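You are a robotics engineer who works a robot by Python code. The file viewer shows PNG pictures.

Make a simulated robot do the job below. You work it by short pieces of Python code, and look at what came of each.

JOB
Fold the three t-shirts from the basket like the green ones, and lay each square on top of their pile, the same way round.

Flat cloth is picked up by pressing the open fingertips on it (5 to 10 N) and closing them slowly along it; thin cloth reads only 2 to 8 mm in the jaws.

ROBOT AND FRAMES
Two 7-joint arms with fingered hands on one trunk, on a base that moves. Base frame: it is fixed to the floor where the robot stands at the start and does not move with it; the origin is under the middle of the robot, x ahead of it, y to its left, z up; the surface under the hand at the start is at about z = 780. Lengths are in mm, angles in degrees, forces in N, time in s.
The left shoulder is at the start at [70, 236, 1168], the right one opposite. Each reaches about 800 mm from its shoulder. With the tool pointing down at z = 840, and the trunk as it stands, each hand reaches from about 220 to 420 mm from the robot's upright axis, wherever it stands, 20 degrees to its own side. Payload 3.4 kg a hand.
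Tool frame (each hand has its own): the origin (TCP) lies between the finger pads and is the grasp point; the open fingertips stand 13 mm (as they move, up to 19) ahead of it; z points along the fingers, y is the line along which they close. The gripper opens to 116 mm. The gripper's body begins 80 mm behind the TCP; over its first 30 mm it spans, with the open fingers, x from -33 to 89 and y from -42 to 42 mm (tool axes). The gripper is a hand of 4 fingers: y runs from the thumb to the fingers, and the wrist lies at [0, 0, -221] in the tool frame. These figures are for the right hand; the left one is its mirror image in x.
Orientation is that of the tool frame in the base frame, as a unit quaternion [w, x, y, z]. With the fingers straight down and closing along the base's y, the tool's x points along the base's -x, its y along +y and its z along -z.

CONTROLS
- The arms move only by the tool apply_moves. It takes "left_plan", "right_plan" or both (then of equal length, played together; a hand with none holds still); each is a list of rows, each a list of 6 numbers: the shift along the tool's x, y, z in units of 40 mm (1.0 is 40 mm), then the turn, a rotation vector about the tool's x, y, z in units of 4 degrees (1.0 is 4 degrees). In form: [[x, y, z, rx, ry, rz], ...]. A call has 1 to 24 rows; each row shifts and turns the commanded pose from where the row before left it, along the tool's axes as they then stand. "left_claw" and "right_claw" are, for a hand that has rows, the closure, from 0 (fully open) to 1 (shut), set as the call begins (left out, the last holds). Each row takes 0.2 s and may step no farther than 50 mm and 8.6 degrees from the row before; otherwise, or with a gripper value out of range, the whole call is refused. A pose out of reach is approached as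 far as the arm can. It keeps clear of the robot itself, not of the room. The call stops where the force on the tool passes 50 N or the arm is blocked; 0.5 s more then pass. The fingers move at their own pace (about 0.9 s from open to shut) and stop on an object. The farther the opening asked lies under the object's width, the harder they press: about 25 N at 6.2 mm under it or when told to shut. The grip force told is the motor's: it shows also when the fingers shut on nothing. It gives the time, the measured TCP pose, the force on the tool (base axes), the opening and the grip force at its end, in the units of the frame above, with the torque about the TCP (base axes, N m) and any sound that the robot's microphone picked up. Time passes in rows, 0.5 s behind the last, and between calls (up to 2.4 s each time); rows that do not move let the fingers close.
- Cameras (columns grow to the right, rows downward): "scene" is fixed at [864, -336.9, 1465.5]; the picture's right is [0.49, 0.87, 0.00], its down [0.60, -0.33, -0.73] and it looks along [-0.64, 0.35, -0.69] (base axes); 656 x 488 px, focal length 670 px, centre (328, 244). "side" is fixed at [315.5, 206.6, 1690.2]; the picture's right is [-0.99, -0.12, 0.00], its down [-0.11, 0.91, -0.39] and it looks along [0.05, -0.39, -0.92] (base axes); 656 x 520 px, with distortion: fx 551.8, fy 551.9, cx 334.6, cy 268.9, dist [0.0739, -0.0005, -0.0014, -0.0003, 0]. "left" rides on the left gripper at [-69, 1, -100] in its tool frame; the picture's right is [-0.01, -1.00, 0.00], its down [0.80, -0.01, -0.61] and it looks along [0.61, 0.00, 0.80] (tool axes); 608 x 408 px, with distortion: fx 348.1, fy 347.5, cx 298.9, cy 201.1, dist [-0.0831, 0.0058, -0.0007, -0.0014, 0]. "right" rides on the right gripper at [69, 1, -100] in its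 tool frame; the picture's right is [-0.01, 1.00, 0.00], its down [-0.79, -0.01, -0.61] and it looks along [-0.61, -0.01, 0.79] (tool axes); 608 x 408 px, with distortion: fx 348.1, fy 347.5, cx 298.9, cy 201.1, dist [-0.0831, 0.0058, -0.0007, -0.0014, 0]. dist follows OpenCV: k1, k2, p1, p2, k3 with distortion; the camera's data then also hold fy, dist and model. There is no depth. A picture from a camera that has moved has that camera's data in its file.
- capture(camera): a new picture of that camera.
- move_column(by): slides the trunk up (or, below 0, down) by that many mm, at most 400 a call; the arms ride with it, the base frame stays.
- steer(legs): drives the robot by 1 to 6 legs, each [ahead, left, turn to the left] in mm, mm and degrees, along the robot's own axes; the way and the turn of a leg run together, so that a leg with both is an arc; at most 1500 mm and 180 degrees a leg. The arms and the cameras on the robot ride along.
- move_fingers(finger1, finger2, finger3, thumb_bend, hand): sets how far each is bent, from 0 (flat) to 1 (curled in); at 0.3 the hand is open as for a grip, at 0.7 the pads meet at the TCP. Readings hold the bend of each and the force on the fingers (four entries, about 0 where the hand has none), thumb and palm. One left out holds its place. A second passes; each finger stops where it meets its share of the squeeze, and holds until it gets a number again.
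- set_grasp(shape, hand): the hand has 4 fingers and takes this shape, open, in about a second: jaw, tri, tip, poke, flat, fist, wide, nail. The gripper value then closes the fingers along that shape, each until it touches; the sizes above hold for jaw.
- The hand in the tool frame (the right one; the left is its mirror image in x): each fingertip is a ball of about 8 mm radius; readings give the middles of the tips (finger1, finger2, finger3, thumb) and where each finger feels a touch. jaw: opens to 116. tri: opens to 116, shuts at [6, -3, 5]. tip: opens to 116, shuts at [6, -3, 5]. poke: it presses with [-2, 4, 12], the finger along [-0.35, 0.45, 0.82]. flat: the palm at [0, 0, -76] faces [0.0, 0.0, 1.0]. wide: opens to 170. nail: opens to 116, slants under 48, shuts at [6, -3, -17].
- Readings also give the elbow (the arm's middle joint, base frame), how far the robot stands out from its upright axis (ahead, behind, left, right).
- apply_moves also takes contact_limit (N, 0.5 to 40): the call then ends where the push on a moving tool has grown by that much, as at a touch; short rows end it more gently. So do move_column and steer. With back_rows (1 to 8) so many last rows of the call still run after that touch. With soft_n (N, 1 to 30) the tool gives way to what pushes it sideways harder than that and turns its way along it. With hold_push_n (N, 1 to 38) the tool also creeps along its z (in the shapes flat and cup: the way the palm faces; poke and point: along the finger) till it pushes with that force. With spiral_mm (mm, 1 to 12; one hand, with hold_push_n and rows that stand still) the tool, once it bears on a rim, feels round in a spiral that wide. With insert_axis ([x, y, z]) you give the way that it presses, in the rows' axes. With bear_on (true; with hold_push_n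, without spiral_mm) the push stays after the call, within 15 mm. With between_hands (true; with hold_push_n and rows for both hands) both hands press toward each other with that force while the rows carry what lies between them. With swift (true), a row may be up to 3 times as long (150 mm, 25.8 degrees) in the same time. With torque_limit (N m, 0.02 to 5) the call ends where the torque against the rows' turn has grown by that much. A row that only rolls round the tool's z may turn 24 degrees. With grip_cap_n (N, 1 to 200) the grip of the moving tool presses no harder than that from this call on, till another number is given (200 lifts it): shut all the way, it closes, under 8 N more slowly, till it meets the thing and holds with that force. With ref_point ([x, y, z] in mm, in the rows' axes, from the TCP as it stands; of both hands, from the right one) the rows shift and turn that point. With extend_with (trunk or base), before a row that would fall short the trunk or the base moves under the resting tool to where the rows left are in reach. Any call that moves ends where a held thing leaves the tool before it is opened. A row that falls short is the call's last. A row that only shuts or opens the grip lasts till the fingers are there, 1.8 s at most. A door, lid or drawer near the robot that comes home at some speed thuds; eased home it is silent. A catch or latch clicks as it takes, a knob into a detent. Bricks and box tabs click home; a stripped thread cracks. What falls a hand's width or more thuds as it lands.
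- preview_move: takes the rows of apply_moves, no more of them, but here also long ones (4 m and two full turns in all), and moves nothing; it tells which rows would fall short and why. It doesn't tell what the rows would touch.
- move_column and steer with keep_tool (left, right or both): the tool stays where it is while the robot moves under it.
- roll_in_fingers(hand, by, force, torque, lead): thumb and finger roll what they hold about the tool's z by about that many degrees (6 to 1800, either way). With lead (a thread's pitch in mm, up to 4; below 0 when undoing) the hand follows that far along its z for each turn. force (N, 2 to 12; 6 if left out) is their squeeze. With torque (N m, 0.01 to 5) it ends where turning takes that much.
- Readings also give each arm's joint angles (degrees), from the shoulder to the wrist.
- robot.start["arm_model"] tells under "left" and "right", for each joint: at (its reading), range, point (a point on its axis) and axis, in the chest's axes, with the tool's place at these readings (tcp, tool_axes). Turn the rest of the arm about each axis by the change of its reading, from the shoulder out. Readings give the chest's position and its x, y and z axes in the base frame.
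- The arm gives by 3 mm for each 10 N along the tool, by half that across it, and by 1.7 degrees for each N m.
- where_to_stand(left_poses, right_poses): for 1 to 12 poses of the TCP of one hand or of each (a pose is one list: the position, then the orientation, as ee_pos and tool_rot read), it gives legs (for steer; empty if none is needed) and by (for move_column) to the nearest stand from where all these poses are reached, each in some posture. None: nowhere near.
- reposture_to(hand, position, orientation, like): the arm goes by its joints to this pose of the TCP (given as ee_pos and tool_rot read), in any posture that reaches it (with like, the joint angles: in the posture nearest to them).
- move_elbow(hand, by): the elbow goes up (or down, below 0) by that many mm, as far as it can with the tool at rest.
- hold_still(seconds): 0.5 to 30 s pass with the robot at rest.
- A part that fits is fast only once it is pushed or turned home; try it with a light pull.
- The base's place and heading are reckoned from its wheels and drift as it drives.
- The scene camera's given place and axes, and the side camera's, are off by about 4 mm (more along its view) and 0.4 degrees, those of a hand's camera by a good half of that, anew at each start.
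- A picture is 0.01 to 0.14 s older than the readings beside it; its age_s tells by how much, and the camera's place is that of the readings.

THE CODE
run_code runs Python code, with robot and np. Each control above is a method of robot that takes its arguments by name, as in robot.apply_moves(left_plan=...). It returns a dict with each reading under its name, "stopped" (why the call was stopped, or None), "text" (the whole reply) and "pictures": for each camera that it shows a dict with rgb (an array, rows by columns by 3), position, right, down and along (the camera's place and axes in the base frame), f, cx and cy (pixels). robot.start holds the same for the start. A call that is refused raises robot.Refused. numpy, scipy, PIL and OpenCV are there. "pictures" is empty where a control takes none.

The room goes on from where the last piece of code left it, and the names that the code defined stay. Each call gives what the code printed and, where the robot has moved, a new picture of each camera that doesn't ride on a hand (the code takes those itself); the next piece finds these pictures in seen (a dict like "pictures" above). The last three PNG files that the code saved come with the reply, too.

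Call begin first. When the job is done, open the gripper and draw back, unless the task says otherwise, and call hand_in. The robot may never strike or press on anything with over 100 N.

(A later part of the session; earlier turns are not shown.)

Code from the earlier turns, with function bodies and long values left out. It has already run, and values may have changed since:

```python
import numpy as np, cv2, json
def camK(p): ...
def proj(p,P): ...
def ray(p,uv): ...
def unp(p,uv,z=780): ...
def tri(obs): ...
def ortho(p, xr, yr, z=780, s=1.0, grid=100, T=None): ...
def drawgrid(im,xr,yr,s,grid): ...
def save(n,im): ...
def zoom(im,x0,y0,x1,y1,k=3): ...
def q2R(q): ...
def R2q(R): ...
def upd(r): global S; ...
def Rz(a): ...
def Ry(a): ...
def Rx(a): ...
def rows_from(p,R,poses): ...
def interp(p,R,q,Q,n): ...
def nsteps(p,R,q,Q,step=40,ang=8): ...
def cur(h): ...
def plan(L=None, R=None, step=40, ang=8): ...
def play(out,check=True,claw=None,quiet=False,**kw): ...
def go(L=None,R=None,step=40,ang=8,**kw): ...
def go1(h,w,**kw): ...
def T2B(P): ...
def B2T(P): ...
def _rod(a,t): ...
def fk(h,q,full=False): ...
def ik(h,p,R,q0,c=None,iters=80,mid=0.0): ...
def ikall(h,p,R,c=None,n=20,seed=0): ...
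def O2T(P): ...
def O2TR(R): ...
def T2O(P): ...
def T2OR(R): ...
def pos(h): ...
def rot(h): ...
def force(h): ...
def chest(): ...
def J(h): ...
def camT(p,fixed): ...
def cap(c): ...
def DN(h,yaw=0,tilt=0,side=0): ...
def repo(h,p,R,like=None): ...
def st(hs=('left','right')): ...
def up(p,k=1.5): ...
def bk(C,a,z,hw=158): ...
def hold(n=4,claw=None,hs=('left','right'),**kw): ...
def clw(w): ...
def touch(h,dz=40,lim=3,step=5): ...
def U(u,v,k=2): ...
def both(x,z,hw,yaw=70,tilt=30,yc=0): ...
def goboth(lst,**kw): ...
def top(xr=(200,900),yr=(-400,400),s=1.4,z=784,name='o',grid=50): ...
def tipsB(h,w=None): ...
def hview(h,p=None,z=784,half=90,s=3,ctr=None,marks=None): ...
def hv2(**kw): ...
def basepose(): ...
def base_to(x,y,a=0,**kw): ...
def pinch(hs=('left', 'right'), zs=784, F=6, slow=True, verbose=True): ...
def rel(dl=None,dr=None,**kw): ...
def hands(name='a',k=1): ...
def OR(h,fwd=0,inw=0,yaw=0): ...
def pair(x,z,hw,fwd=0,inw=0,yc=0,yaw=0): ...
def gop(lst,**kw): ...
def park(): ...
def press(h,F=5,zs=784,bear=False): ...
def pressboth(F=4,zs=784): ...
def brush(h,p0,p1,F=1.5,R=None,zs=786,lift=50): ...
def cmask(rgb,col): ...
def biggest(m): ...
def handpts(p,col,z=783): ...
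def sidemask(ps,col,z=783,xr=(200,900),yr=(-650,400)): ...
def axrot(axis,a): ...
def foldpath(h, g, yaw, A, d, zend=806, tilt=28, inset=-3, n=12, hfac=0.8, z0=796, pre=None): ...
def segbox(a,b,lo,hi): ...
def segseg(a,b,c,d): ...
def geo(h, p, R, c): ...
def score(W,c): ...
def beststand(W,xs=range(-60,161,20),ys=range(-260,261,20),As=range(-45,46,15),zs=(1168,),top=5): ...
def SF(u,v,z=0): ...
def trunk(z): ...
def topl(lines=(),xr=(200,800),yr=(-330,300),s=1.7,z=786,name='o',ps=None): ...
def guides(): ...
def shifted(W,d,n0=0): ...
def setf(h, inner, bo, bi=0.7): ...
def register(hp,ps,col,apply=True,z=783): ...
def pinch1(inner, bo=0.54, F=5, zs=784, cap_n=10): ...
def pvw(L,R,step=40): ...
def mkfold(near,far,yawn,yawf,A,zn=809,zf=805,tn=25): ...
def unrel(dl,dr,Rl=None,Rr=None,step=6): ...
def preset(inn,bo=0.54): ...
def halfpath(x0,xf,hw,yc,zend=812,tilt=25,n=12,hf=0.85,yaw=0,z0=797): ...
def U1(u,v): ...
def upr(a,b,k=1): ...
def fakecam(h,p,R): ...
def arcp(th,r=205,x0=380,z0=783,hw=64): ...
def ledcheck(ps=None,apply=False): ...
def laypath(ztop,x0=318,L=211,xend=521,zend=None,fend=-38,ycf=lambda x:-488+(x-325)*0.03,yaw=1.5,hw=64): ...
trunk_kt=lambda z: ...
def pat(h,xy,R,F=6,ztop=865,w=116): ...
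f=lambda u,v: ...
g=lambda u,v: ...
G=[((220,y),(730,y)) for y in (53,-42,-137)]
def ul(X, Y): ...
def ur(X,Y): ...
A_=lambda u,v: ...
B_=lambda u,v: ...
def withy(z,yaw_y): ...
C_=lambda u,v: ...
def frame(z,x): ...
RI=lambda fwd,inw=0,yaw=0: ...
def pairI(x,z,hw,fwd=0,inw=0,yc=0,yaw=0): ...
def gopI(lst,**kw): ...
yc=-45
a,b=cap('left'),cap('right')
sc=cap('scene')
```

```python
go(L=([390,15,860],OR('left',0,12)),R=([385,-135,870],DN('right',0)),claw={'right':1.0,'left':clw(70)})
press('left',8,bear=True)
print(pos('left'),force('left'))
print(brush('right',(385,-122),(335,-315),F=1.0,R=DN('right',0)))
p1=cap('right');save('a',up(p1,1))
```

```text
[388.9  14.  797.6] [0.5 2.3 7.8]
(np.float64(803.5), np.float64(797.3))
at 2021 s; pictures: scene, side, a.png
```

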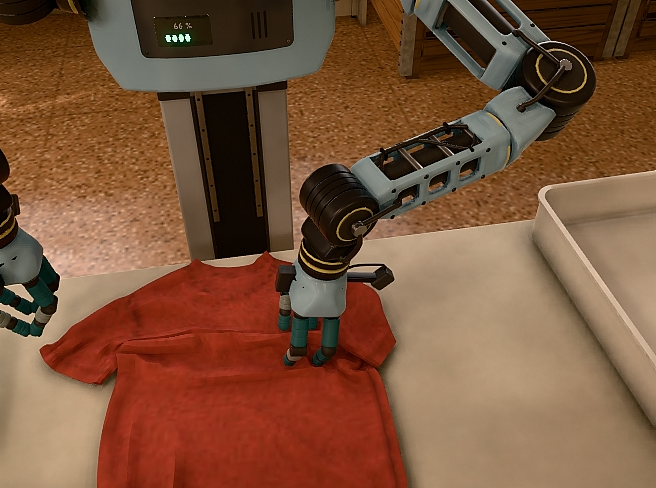

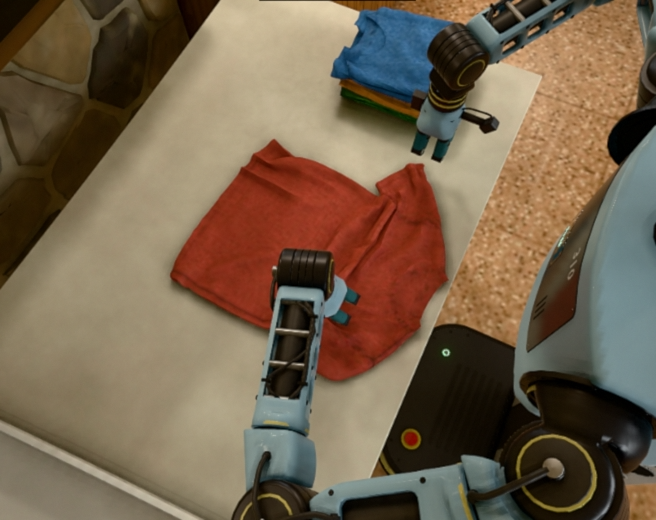

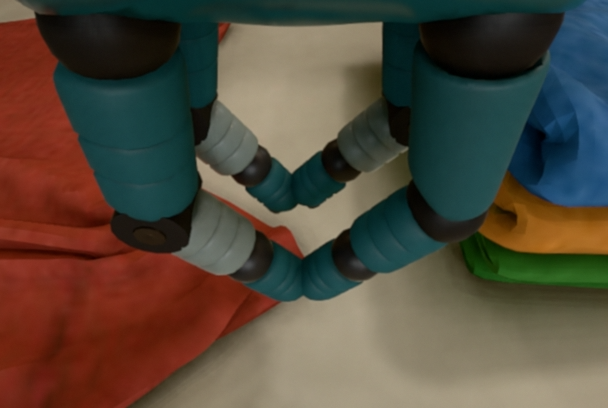

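```python
go(L=(pos('left')+[0,0,60],None),step=20,quiet=True)
go(L=([370,140,890],OR('left')),R=([340,-250,900],OR('right')),claw=0)
a,b=cap('left'),cap('right')
save('h',np.hstack([hview('left',a,half=110,s=3,ctr=(360,80),marks=[],z=790),hview('right',b,half=110,s=3,ctr=(330,-230),marks=[],z=790)]))
park()
ps=top(xr=(200,800),yr=(-350,280),s=1.7)
```

```text
at 2028 s; pictures: scene, side, h.png, o.png
```

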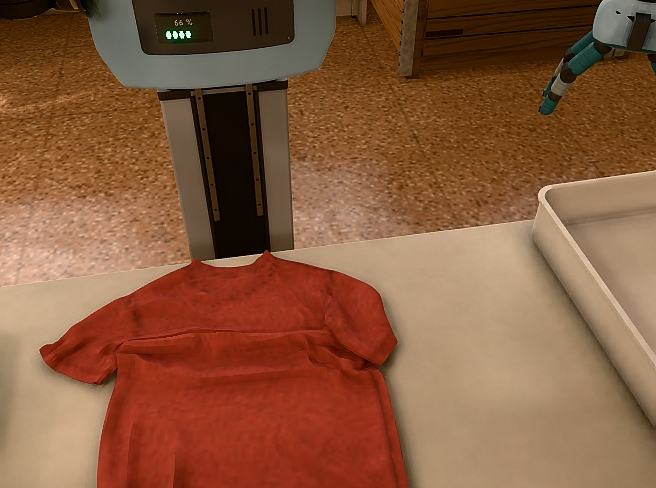

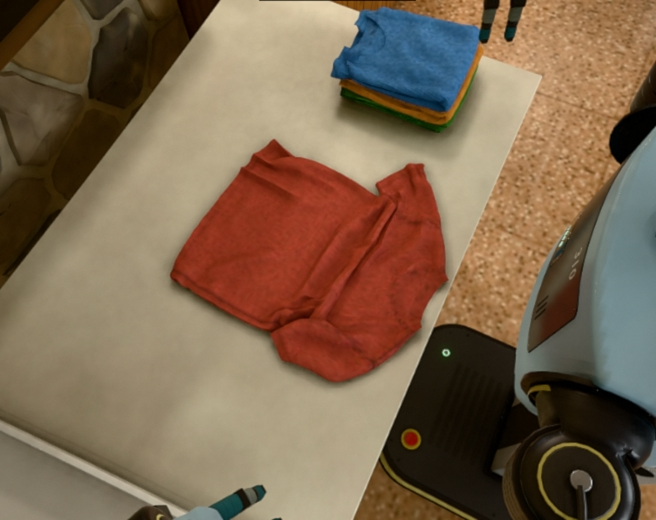

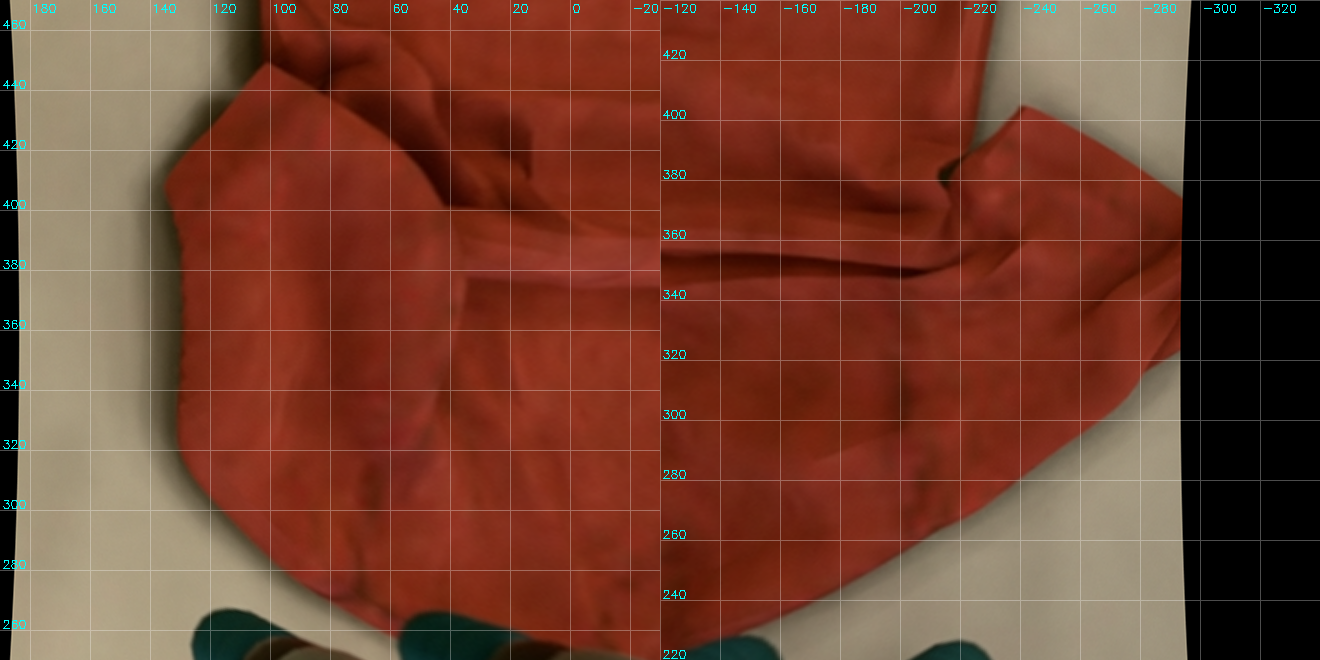

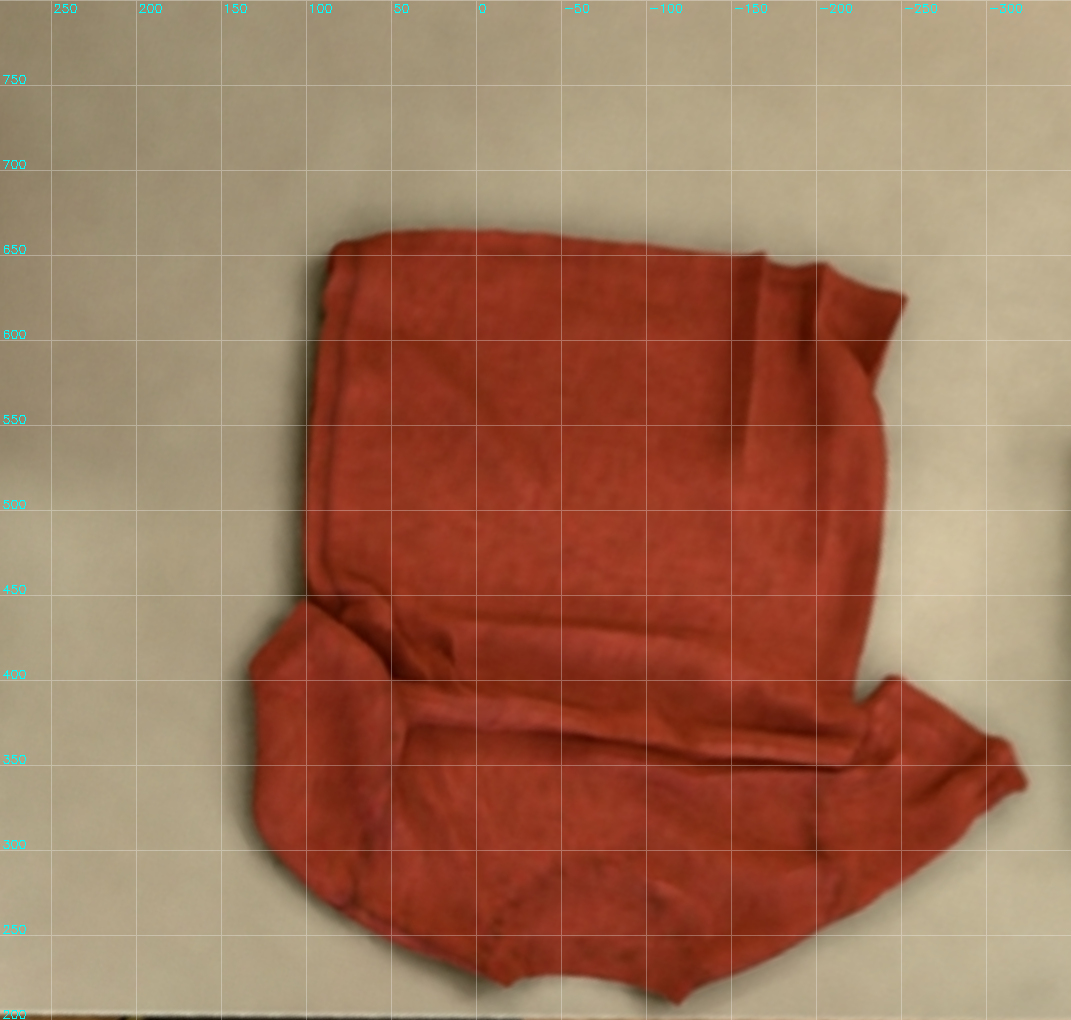

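```python
go(L=([412,112,880],DN('left',-42)),R=([310,-70,880],OR('right',0,12)),claw={'right':clw(60),'left':clw(30)})
inn={'left':'f'};setf('left','f',0.54)
go(L=([412,112,820],None),step=20)
save('h',hview('left',z=790))
pinch1(inn,F=6)
press('right',7,bear=True)
go(L=[([410,125,840],None),([398,150,858],DN('left',-35))],step=8,contact_limit=4)
st();a=cap('left');sc=cap('scene');save('a',np.hstack([up(a,1.3)[:530],zoom(sc['rgb'],280,200,480,412,2.5)]))
```

```text
pressed {'left': (795.6, 4.7)} {'left': (0.0, [412.5, 108.9, 797.5])}
left p [398.2 150.  855. ] z [-0.0, -0.0, -1.0] y [-0.58, -0.82, 0.0] F [-0.5 -1.  -0.3] w 0.0 gf 10.3 J [66, 56, -79, 118, 74, -88, -65]
right p [309.7 -69.1 798. ] z [-0.0, 0.2, -0.98] y [-1.0, 0.01, 0.0] F [-0.6 -1.5  8. ] w 59.9 gf 0.0 J [64, 35, -94, 122, 62, -74, -90]
t 2045.5 base [ -7.1 -46.3] 3.3 chest [  -8.2  -45.3 1159.3] stopped None
at 2045 s; pictures: scene, side, h.png, a.png
```

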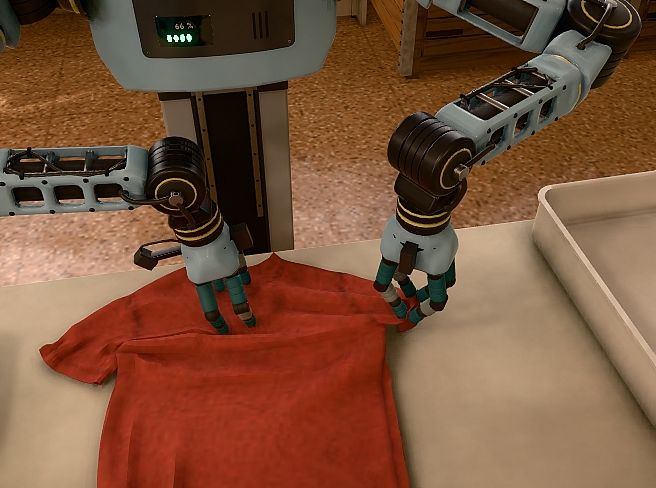

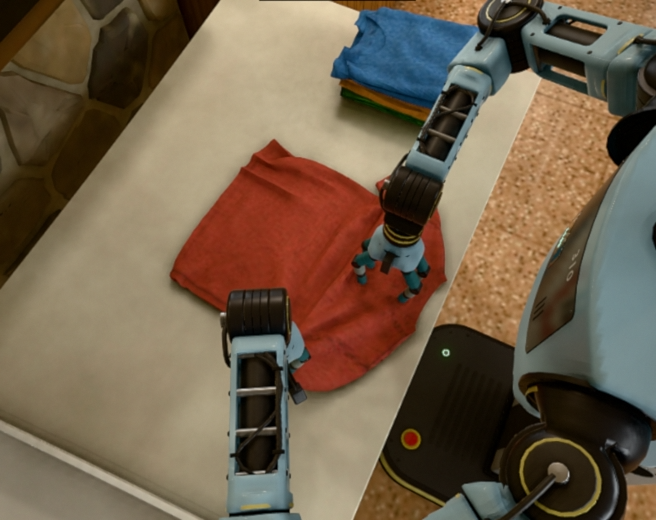

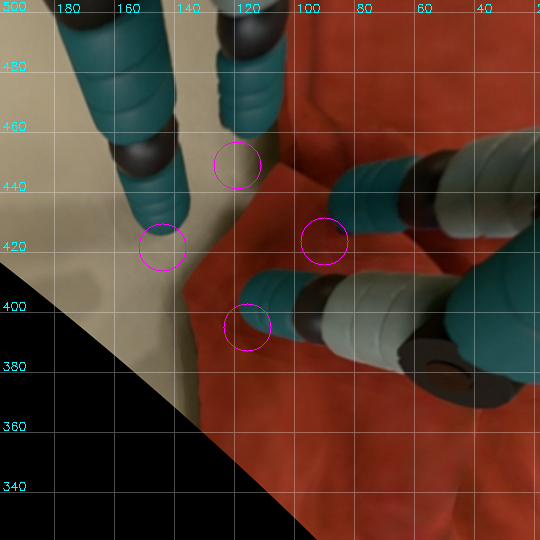

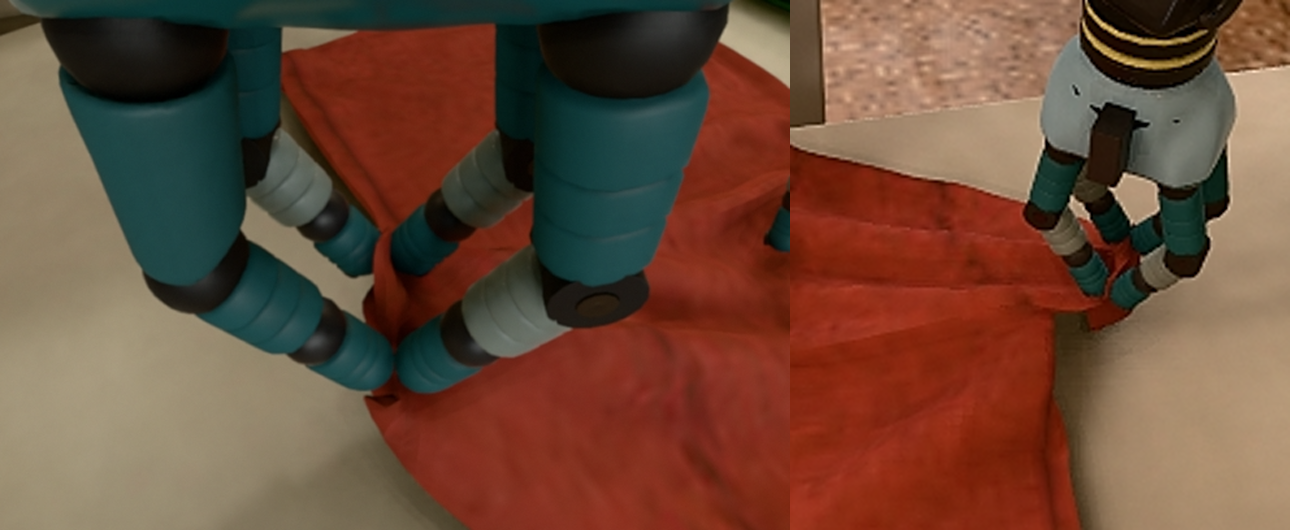

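```python
go(L=[([398,158,848],None),([402,150,828],None),([408,135,810],None)],step=6,contact_limit=4)
hold(4,clw(36),hs=['left'])
go(L=(pos('left')+[0,0,70],None),step=12,quiet=True)
go(L=([370,160,890],OR('left')),claw=0)
a=cap('left');sc=cap('scene');save('a',np.hstack([up(a,1.3)[:530],zoom(sc['rgb'],280,200,480,412,2.5)]))
save('h',hview('left',a,half=110,s=3,ctr=(360,110),marks=[],z=790))
```

```text
at 2056 s; pictures: scene, side, a.png, h.png
```

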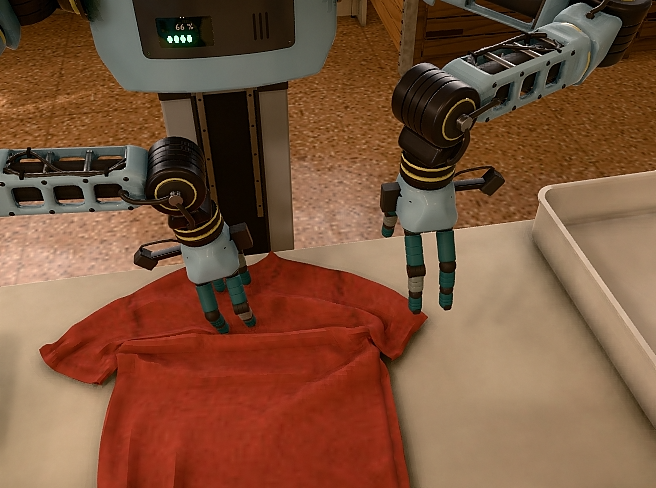

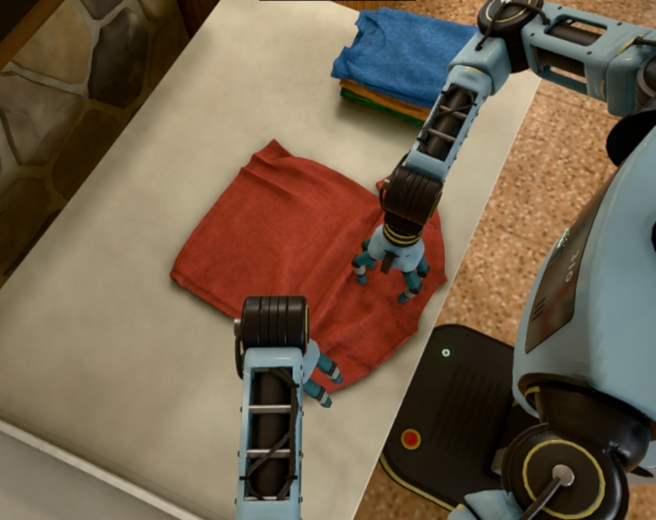

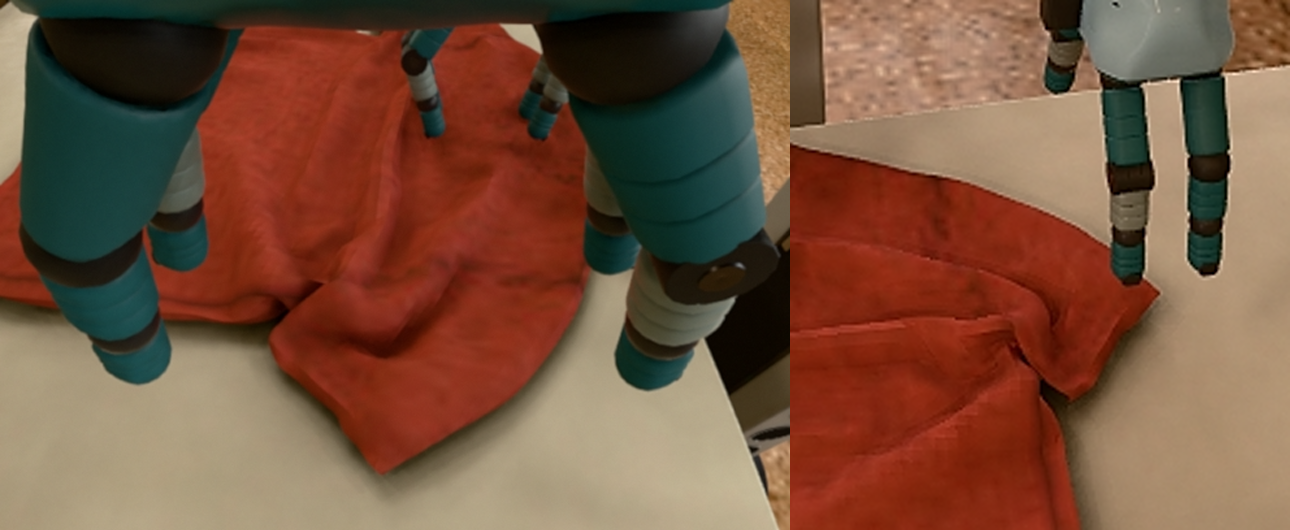

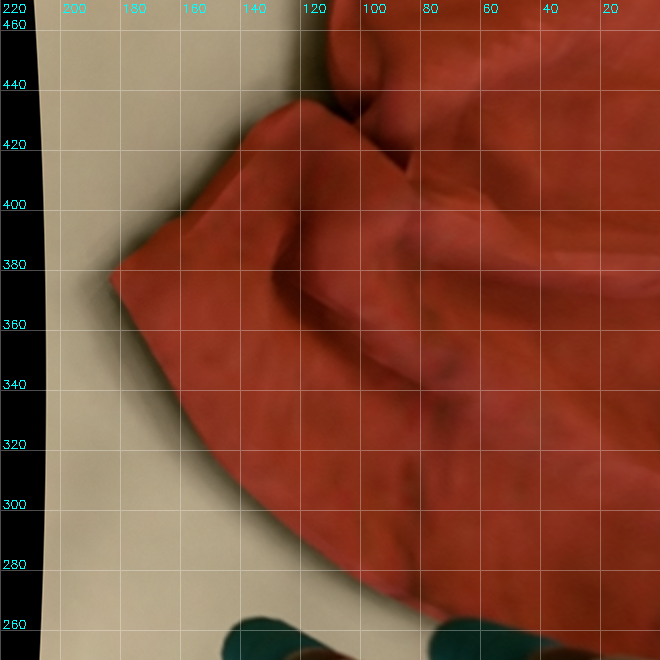

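```python
go(R=(pos('right')+[0,0,60],None),step=20,quiet=True)
gop([(420,930,170,0,0,-60)],claw=clw(20))
base_to(140,-60,0)
go(L=([625,58,850],OR('left',5)),R=([605,-215,850],OR('right',5)))
hv2(z=786)
pressboth(2.5)
z=pos('left')[2],pos('right')[2]
go(L=([684,88,z[0]],None),R=([684,-196,z[1]],None),step=6,hold_push_n=2.5)
st()
for i in range(2): r=rel([0,0,25],[0,0,25],step=10,quiet=True)
gop([(520,950,200,0,0,-55)],claw=0)
base_to(0,-55,0);park()
ps=top(xr=(200,800),yr=(-350,280),s=1.7)
```

```text
left p [684.1  88.5 798.4] z [0.09, -0.0, -1.0] y [-1.0, -0.0, -0.09] F [ 0.6 -0.8  1.3] w 20.6 gf 0.0 J [67, 31, -82, 78, 68, -78, -132]
right p [ 684.7 -196.3  798.4] z [0.08, 0.01, -1.0] y [-1.0, -0.01, -0.08] F [-1.3  0.2  0.8] w 18.3 gf 0.1 J [69, 30, -86, 78, 70, -77, -130]
t 2071.3 base [140.2 -63.8] 3.2 chest [ 142.8  -61.4 1165.6] stopped None
off left 6.6
at 2080 s; pictures: scene, side, h.png, o.png
```

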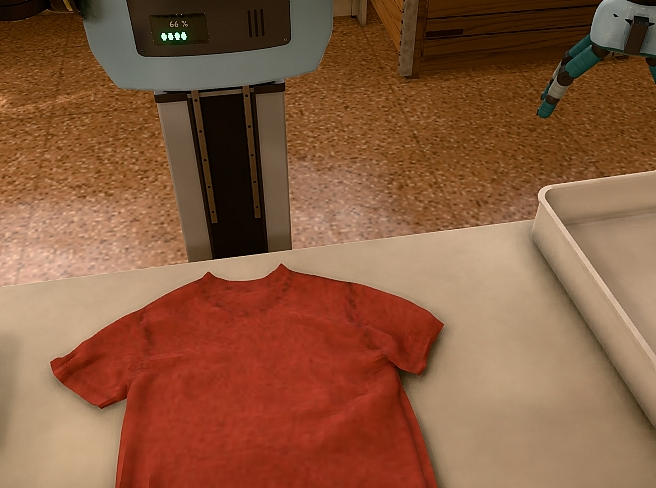

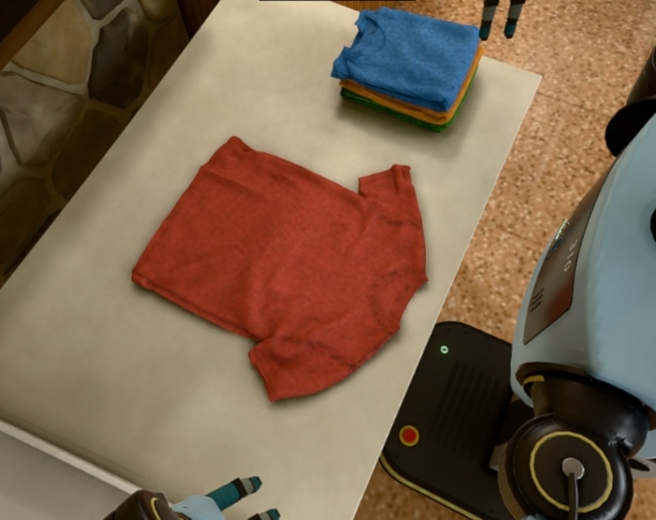

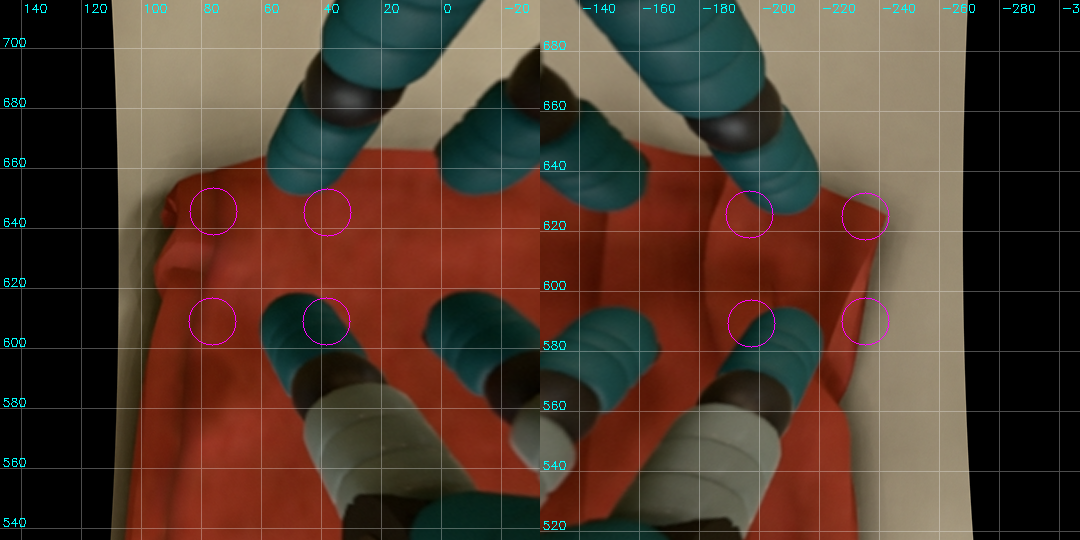

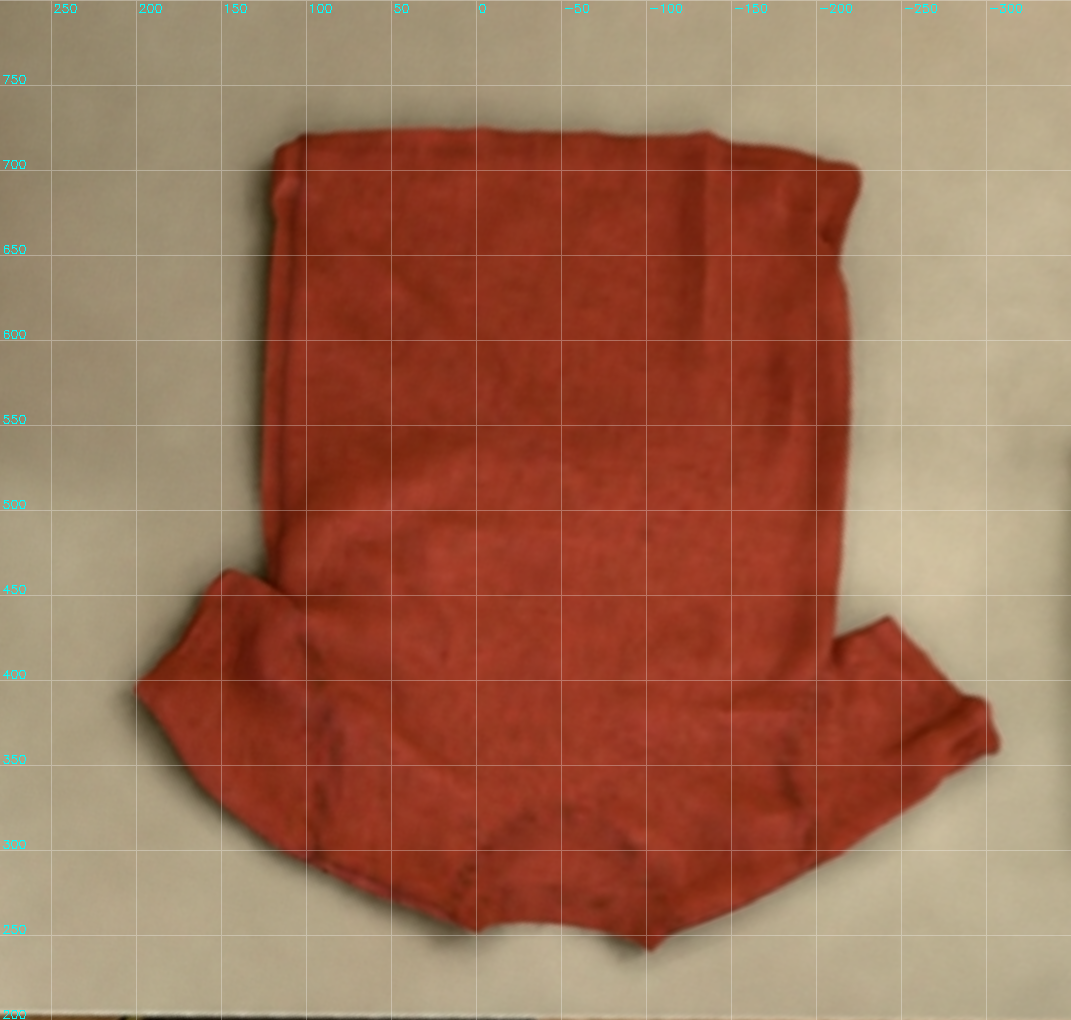

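```python
go(L=([392,160,860],DN('left',-50)),R=([372,-268,860],DN('right',50)),claw=clw(8))
pressboth(2.5)
z=pos('left')[2],pos('right')[2]
go(L=([358,186,z[0]],DN('left',-42)),R=([362,-274,z[1]],DN('right',50)),step=5,hold_push_n=2.5)
st()
for i in range(2): r=rel([0,0,25],[0,0,25],step=10,quiet=True)
gop([(380,950,230,0,0,-50)],claw=0);park()
ps=top(xr=(200,800),yr=(-350,280),s=1.7)
```

```text
left p [358.4 186.2 797.1] z [0.0, -0.0, -1.0] y [-0.67, -0.74, -0.0] F [ 1.  -0.8  4.1] w 7.5 gf 0.1 J [56, 66, -82, 123, 66, -78, -74]
right p [ 362.8 -273.7  795.5] z [-0.0, 0.01, -1.0] y [-0.77, 0.64, 0.01] F [0.7 0.4 3. ] w 8.6 gf 0.0 J [59, 64, -86, 123, 66, -78, -79]
t 2092.4 base [ -0.2 -55.2] 3.3 chest [  -0.2  -55.3 1166.7] stopped None
at 2099 s; pictures: scene, side, o.png
```

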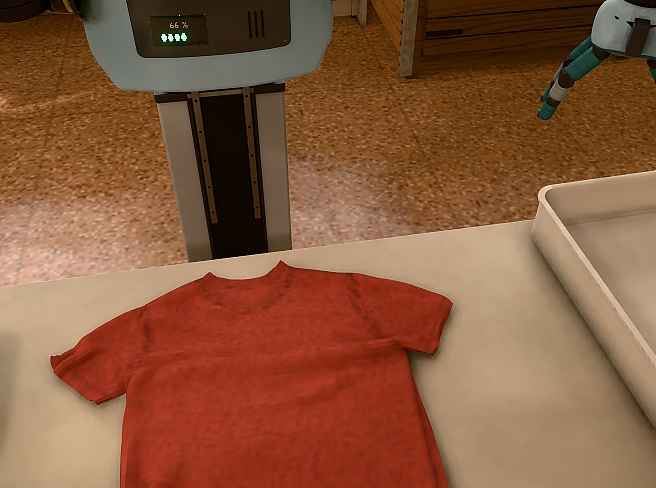

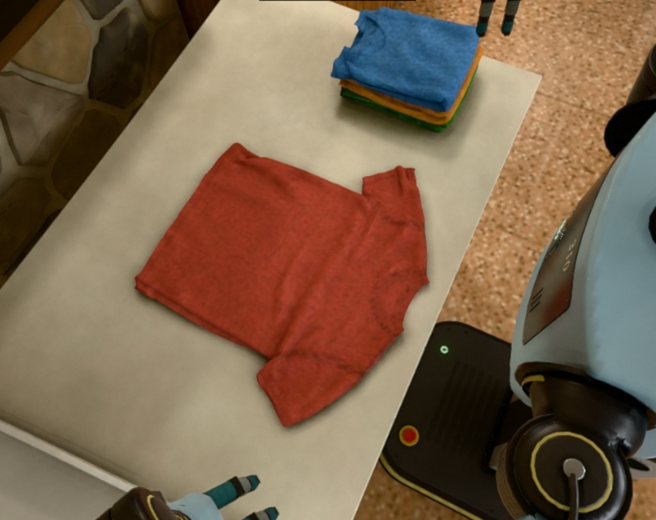

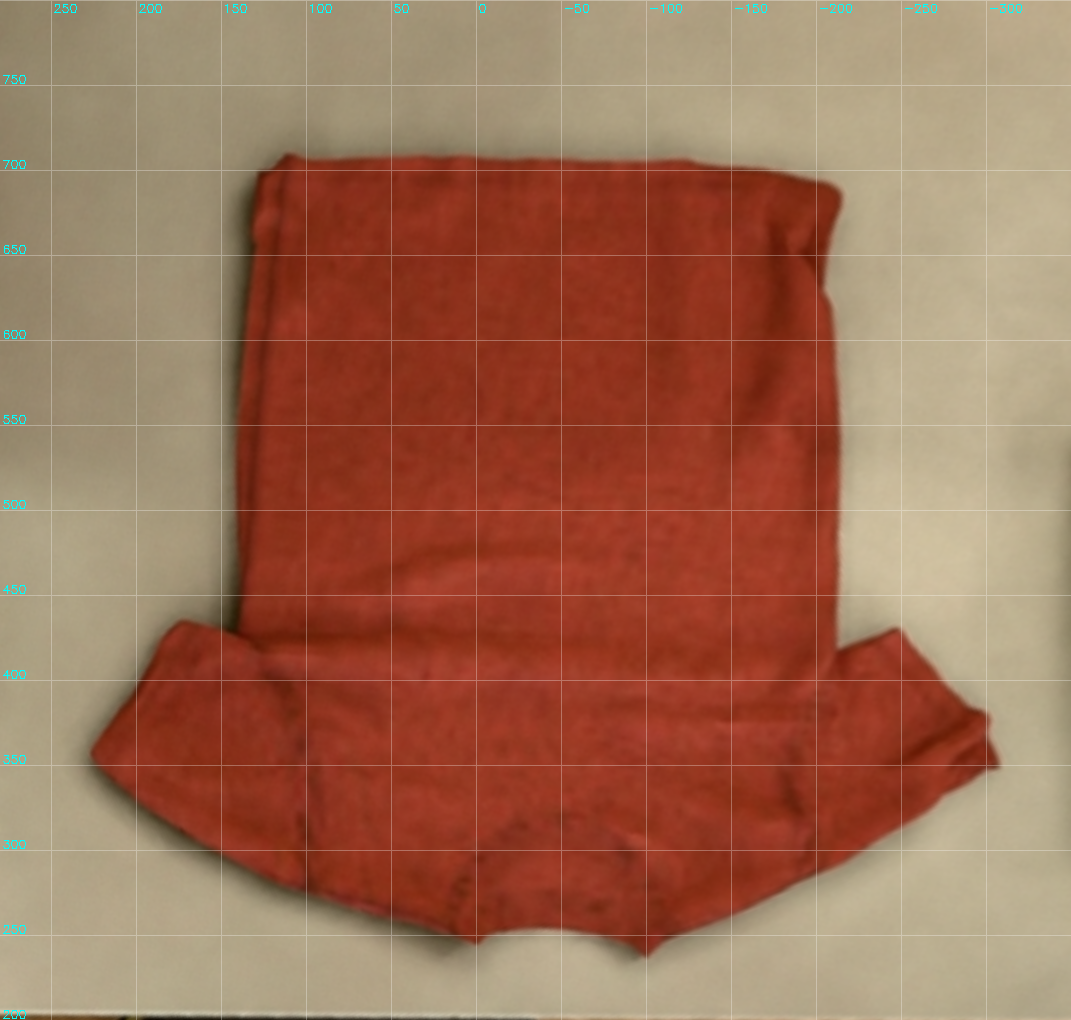

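```python
base_to(-50,-45,0)
go(L=([292,48,860],OR('left')),R=([288,-140,860],OR('right')),claw=clw(10))
pressboth(2.5)
z=pos('left')[2],pos('right')[2]
go(L=([277,57,z[0]],None),R=([278,-142,z[1]],None),step=4,hold_push_n=2.5)
for i in range(2): r=rel([0,0,25],[0,0,25],step=10,quiet=True)
gop([(330,950,230,0,0,-50)],claw=0);park()
ledcheck()
ps=top(xr=(200,800),yr=(-350,280),s=1.7)
```

```text
LED offset [-4.  -2.6 -0. ] 44
at 2118 s; pictures: scene, side, o.png
```

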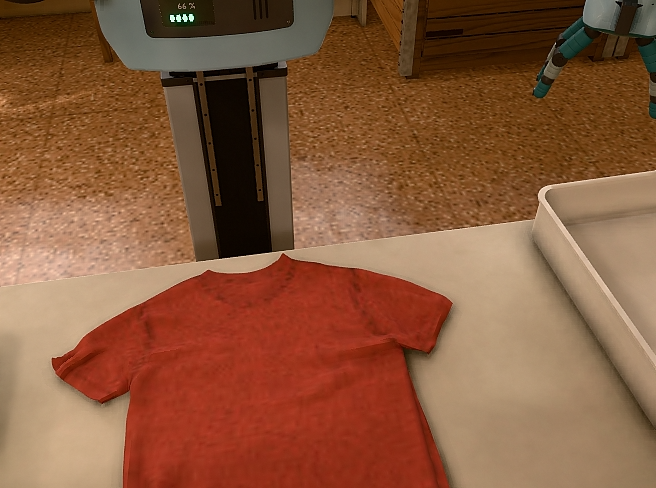

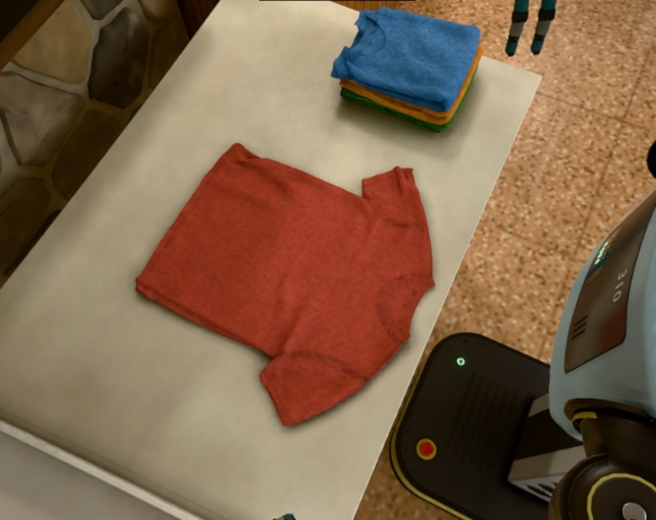

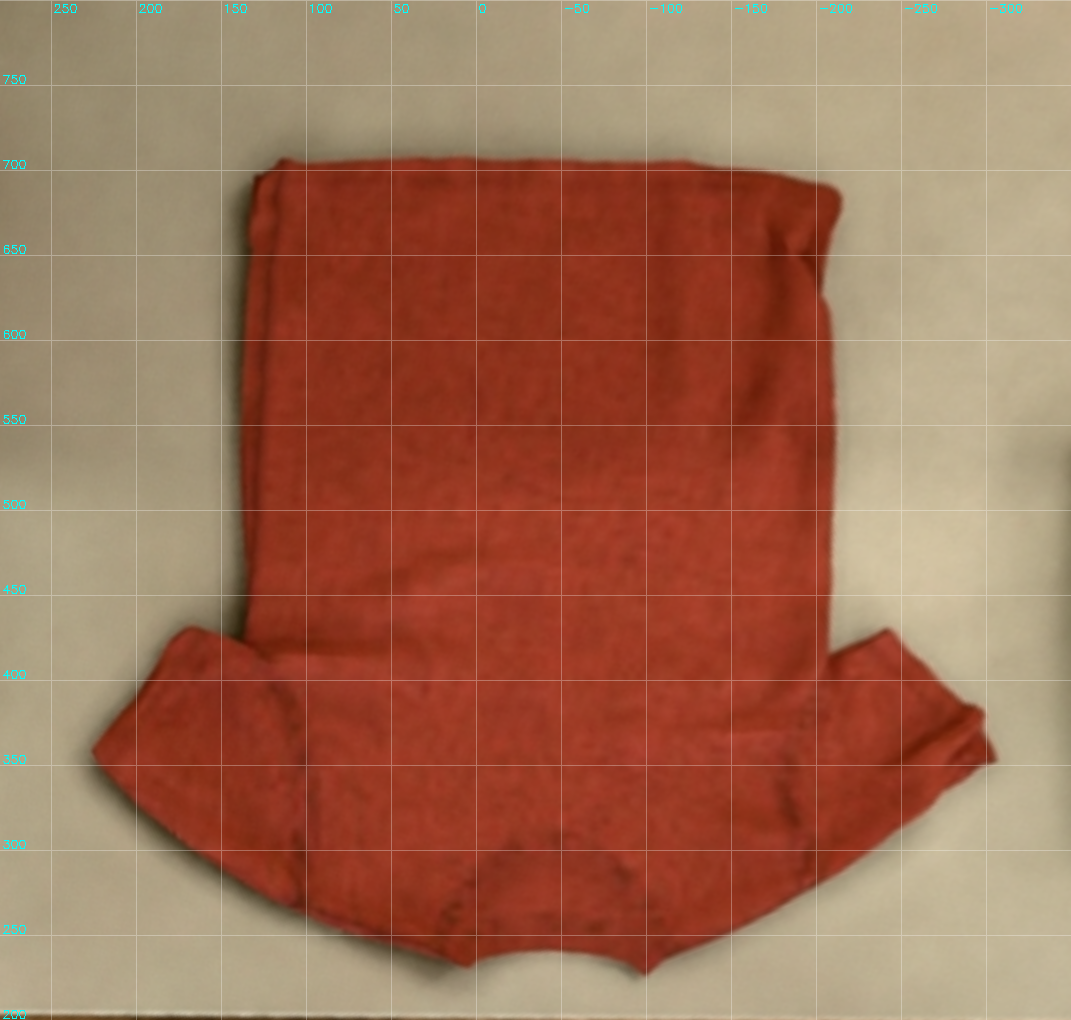

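```python
ledcheck(apply=True)
yc=-42;ax=1.3;A=np.array([230,-143.5,0.])
go(L=([330,60,960],DN('left',0)),R=([370,-260,960],DN('right',0)))
base_to(130,yc-138,12)
trunk(1130)
go(L=([440,-200,900],DN('left',30,-10)),R=([650,-220,900],DN('right',0)))
go(L=([384,-254,870],DN('left',39)),R=([657,-188,870],DN('right',0)))
a,b=cap('left'),cap('right')
register([a,b],ps,'red')
inn={'left':'t','right':'f'}
preset(inn,0.54)
go(L=([384,-254,820],DN('left',39)),R=([657,-188,820],DN('right',0)),step=20)
st();hv2()
WL,WR=mkfold('left','right',39,0,A)
```

```text
LED offset [-4.  -2.6 -0. ] 44
reg [-30.0, 5.97, -3.0] n 3698 med 19.68
NOT applied
left p [ 384.4 -252.6  819.1] z [0.0, -0.0, -1.0] y [0.63, -0.77, 0.0] F [ 0.1 -0.8  0.9] w 24.2 gf 0.1 J [72, -12, -97, 102, 72, -91, 52]
right p [ 655.7 -187.8  820.6] z [-0.0, 0.0, -1.0] y [0.0, 1.0, 0.0] F [-0.4  0.6 -0.4] w 24.9 gf 0.1 J [69, 34, -78, 92, 72, -91, -21]
t 2133.9 base [ 148.3 -166. ] 15.0 chest [ 148.3 -167.5 1129.6] stopped None
ok 15
18 22 4
at 2134 s; pictures: scene, side, h.png
```

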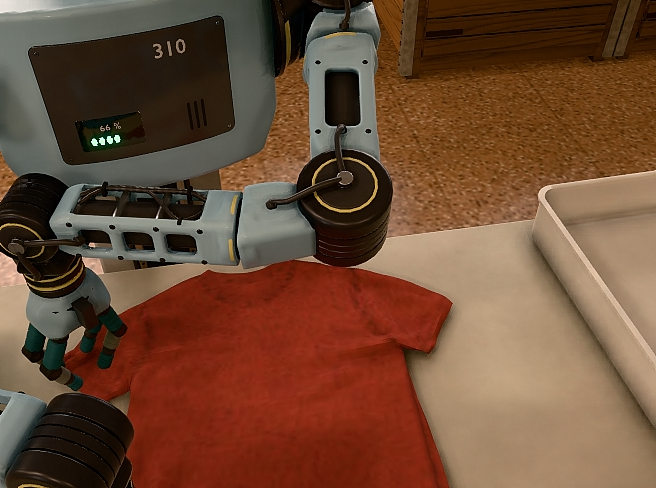

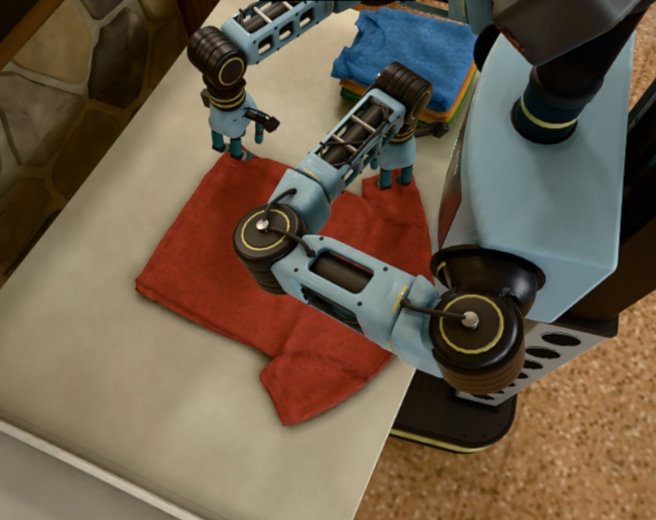

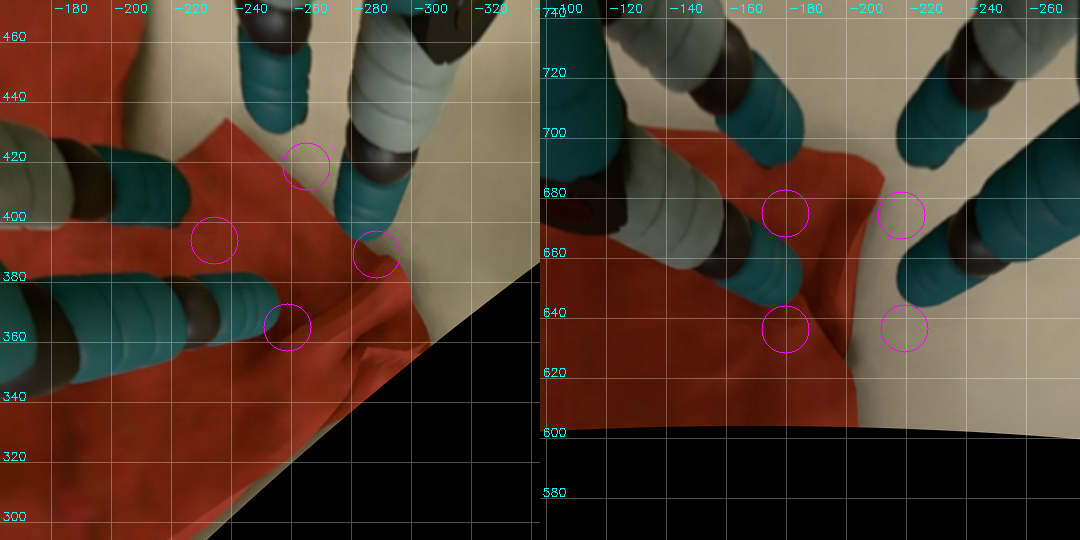

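```python
A=np.array([230,-141.5,0.])
go(L=([389,-258,820],None),R=([657,-185,820],None),step=20)
pinch1(inn,F=7)
WL,WR=mkfold('left','right',39,0,A)
go(L=WL[:3],R=WR[:3],step=12)
st();hands('a')
```

```text
pressed {'left': (795.0, 5.3), 'right': (794.5, 6.5)} {'left': (0.1, [390.9, -258.1, 795.5]), 'right': (0.0, [658.1, -184.4, 795.7])}
ok 15
18 22 4
left p [ 388.6 -215.7  868.4] z [-0.3, -0.13, -0.94] y [0.37, -0.93, 0.01] F [0.7 0.2 0.4] w 0.1 gf 10.5 J [70, 2, -85, 106, 90, -92, 22]
right p [ 657.  -166.8  826. ] z [0.02, -0.12, -0.99] y [-0.01, 0.99, -0.12] F [-0.1 -0.3  0.4] w 0.0 gf 9.1 J [72, 26, -81, 86, 71, -96, -20]
t 2144.1 base [ 148.3 -166. ] 15.0 chest [ 150.3 -166.1 1128.7] stopped None
at 2144 s; pictures: scene, side, a.png
```

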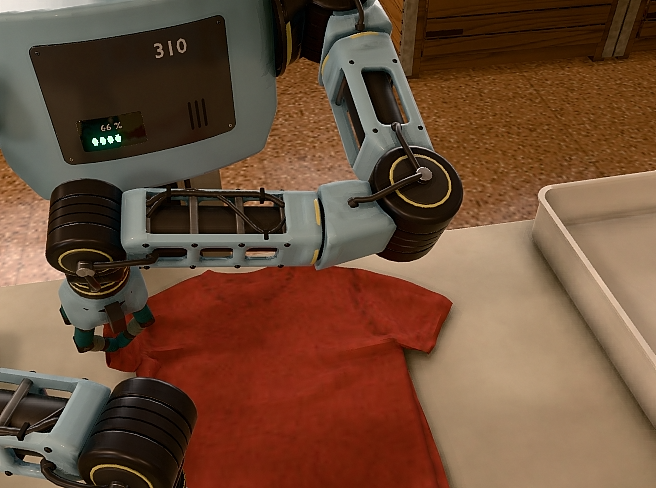

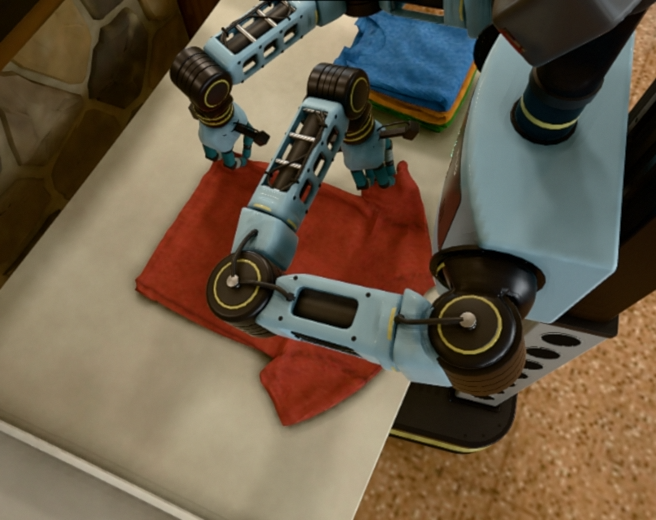

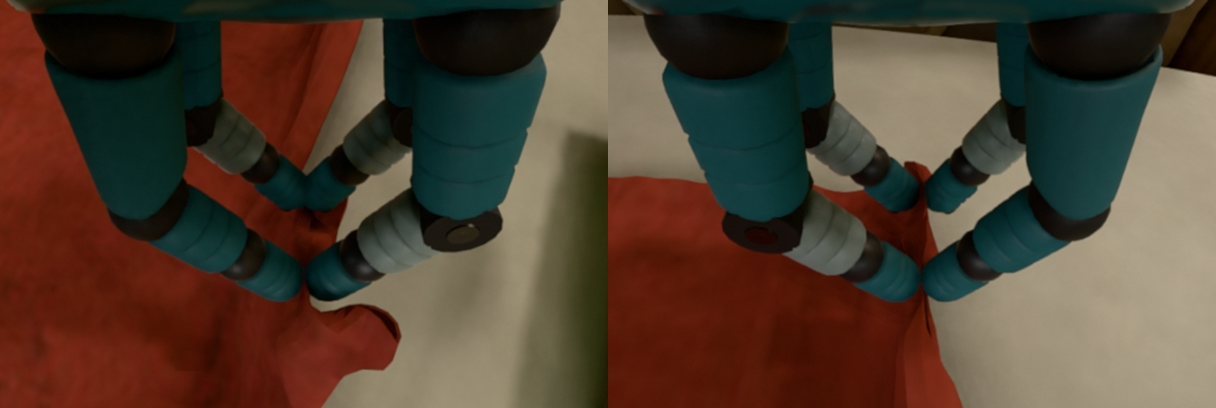

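```python
go(L=WL[3:],R=WR[3:],step=12,check=False)
st();topl(G)
```

```text
left p [383.4 -16.2 809.5] z [-0.27, -0.42, -0.86] y [-0.46, -0.73, 0.5] F [ 0.4 -0.2 -0.2] w 0.1 gf 10.4 J [50, 56, -74, 128, 90, -77, -69]
right p [654.9 -78.1 806. ] z [0.07, -0.37, -0.93] y [-0.02, 0.93, -0.37] F [ 0.3  1.1 -0.8] w 0.0 gf 9.7 J [75, -6, -89, 50, 65, -101, -23]
t 2151.3 base [ 148.3 -166. ] 15.0 chest [ 148.8 -164.5 1130.6] stopped None
at 2151 s; pictures: scene, side, o.png
```

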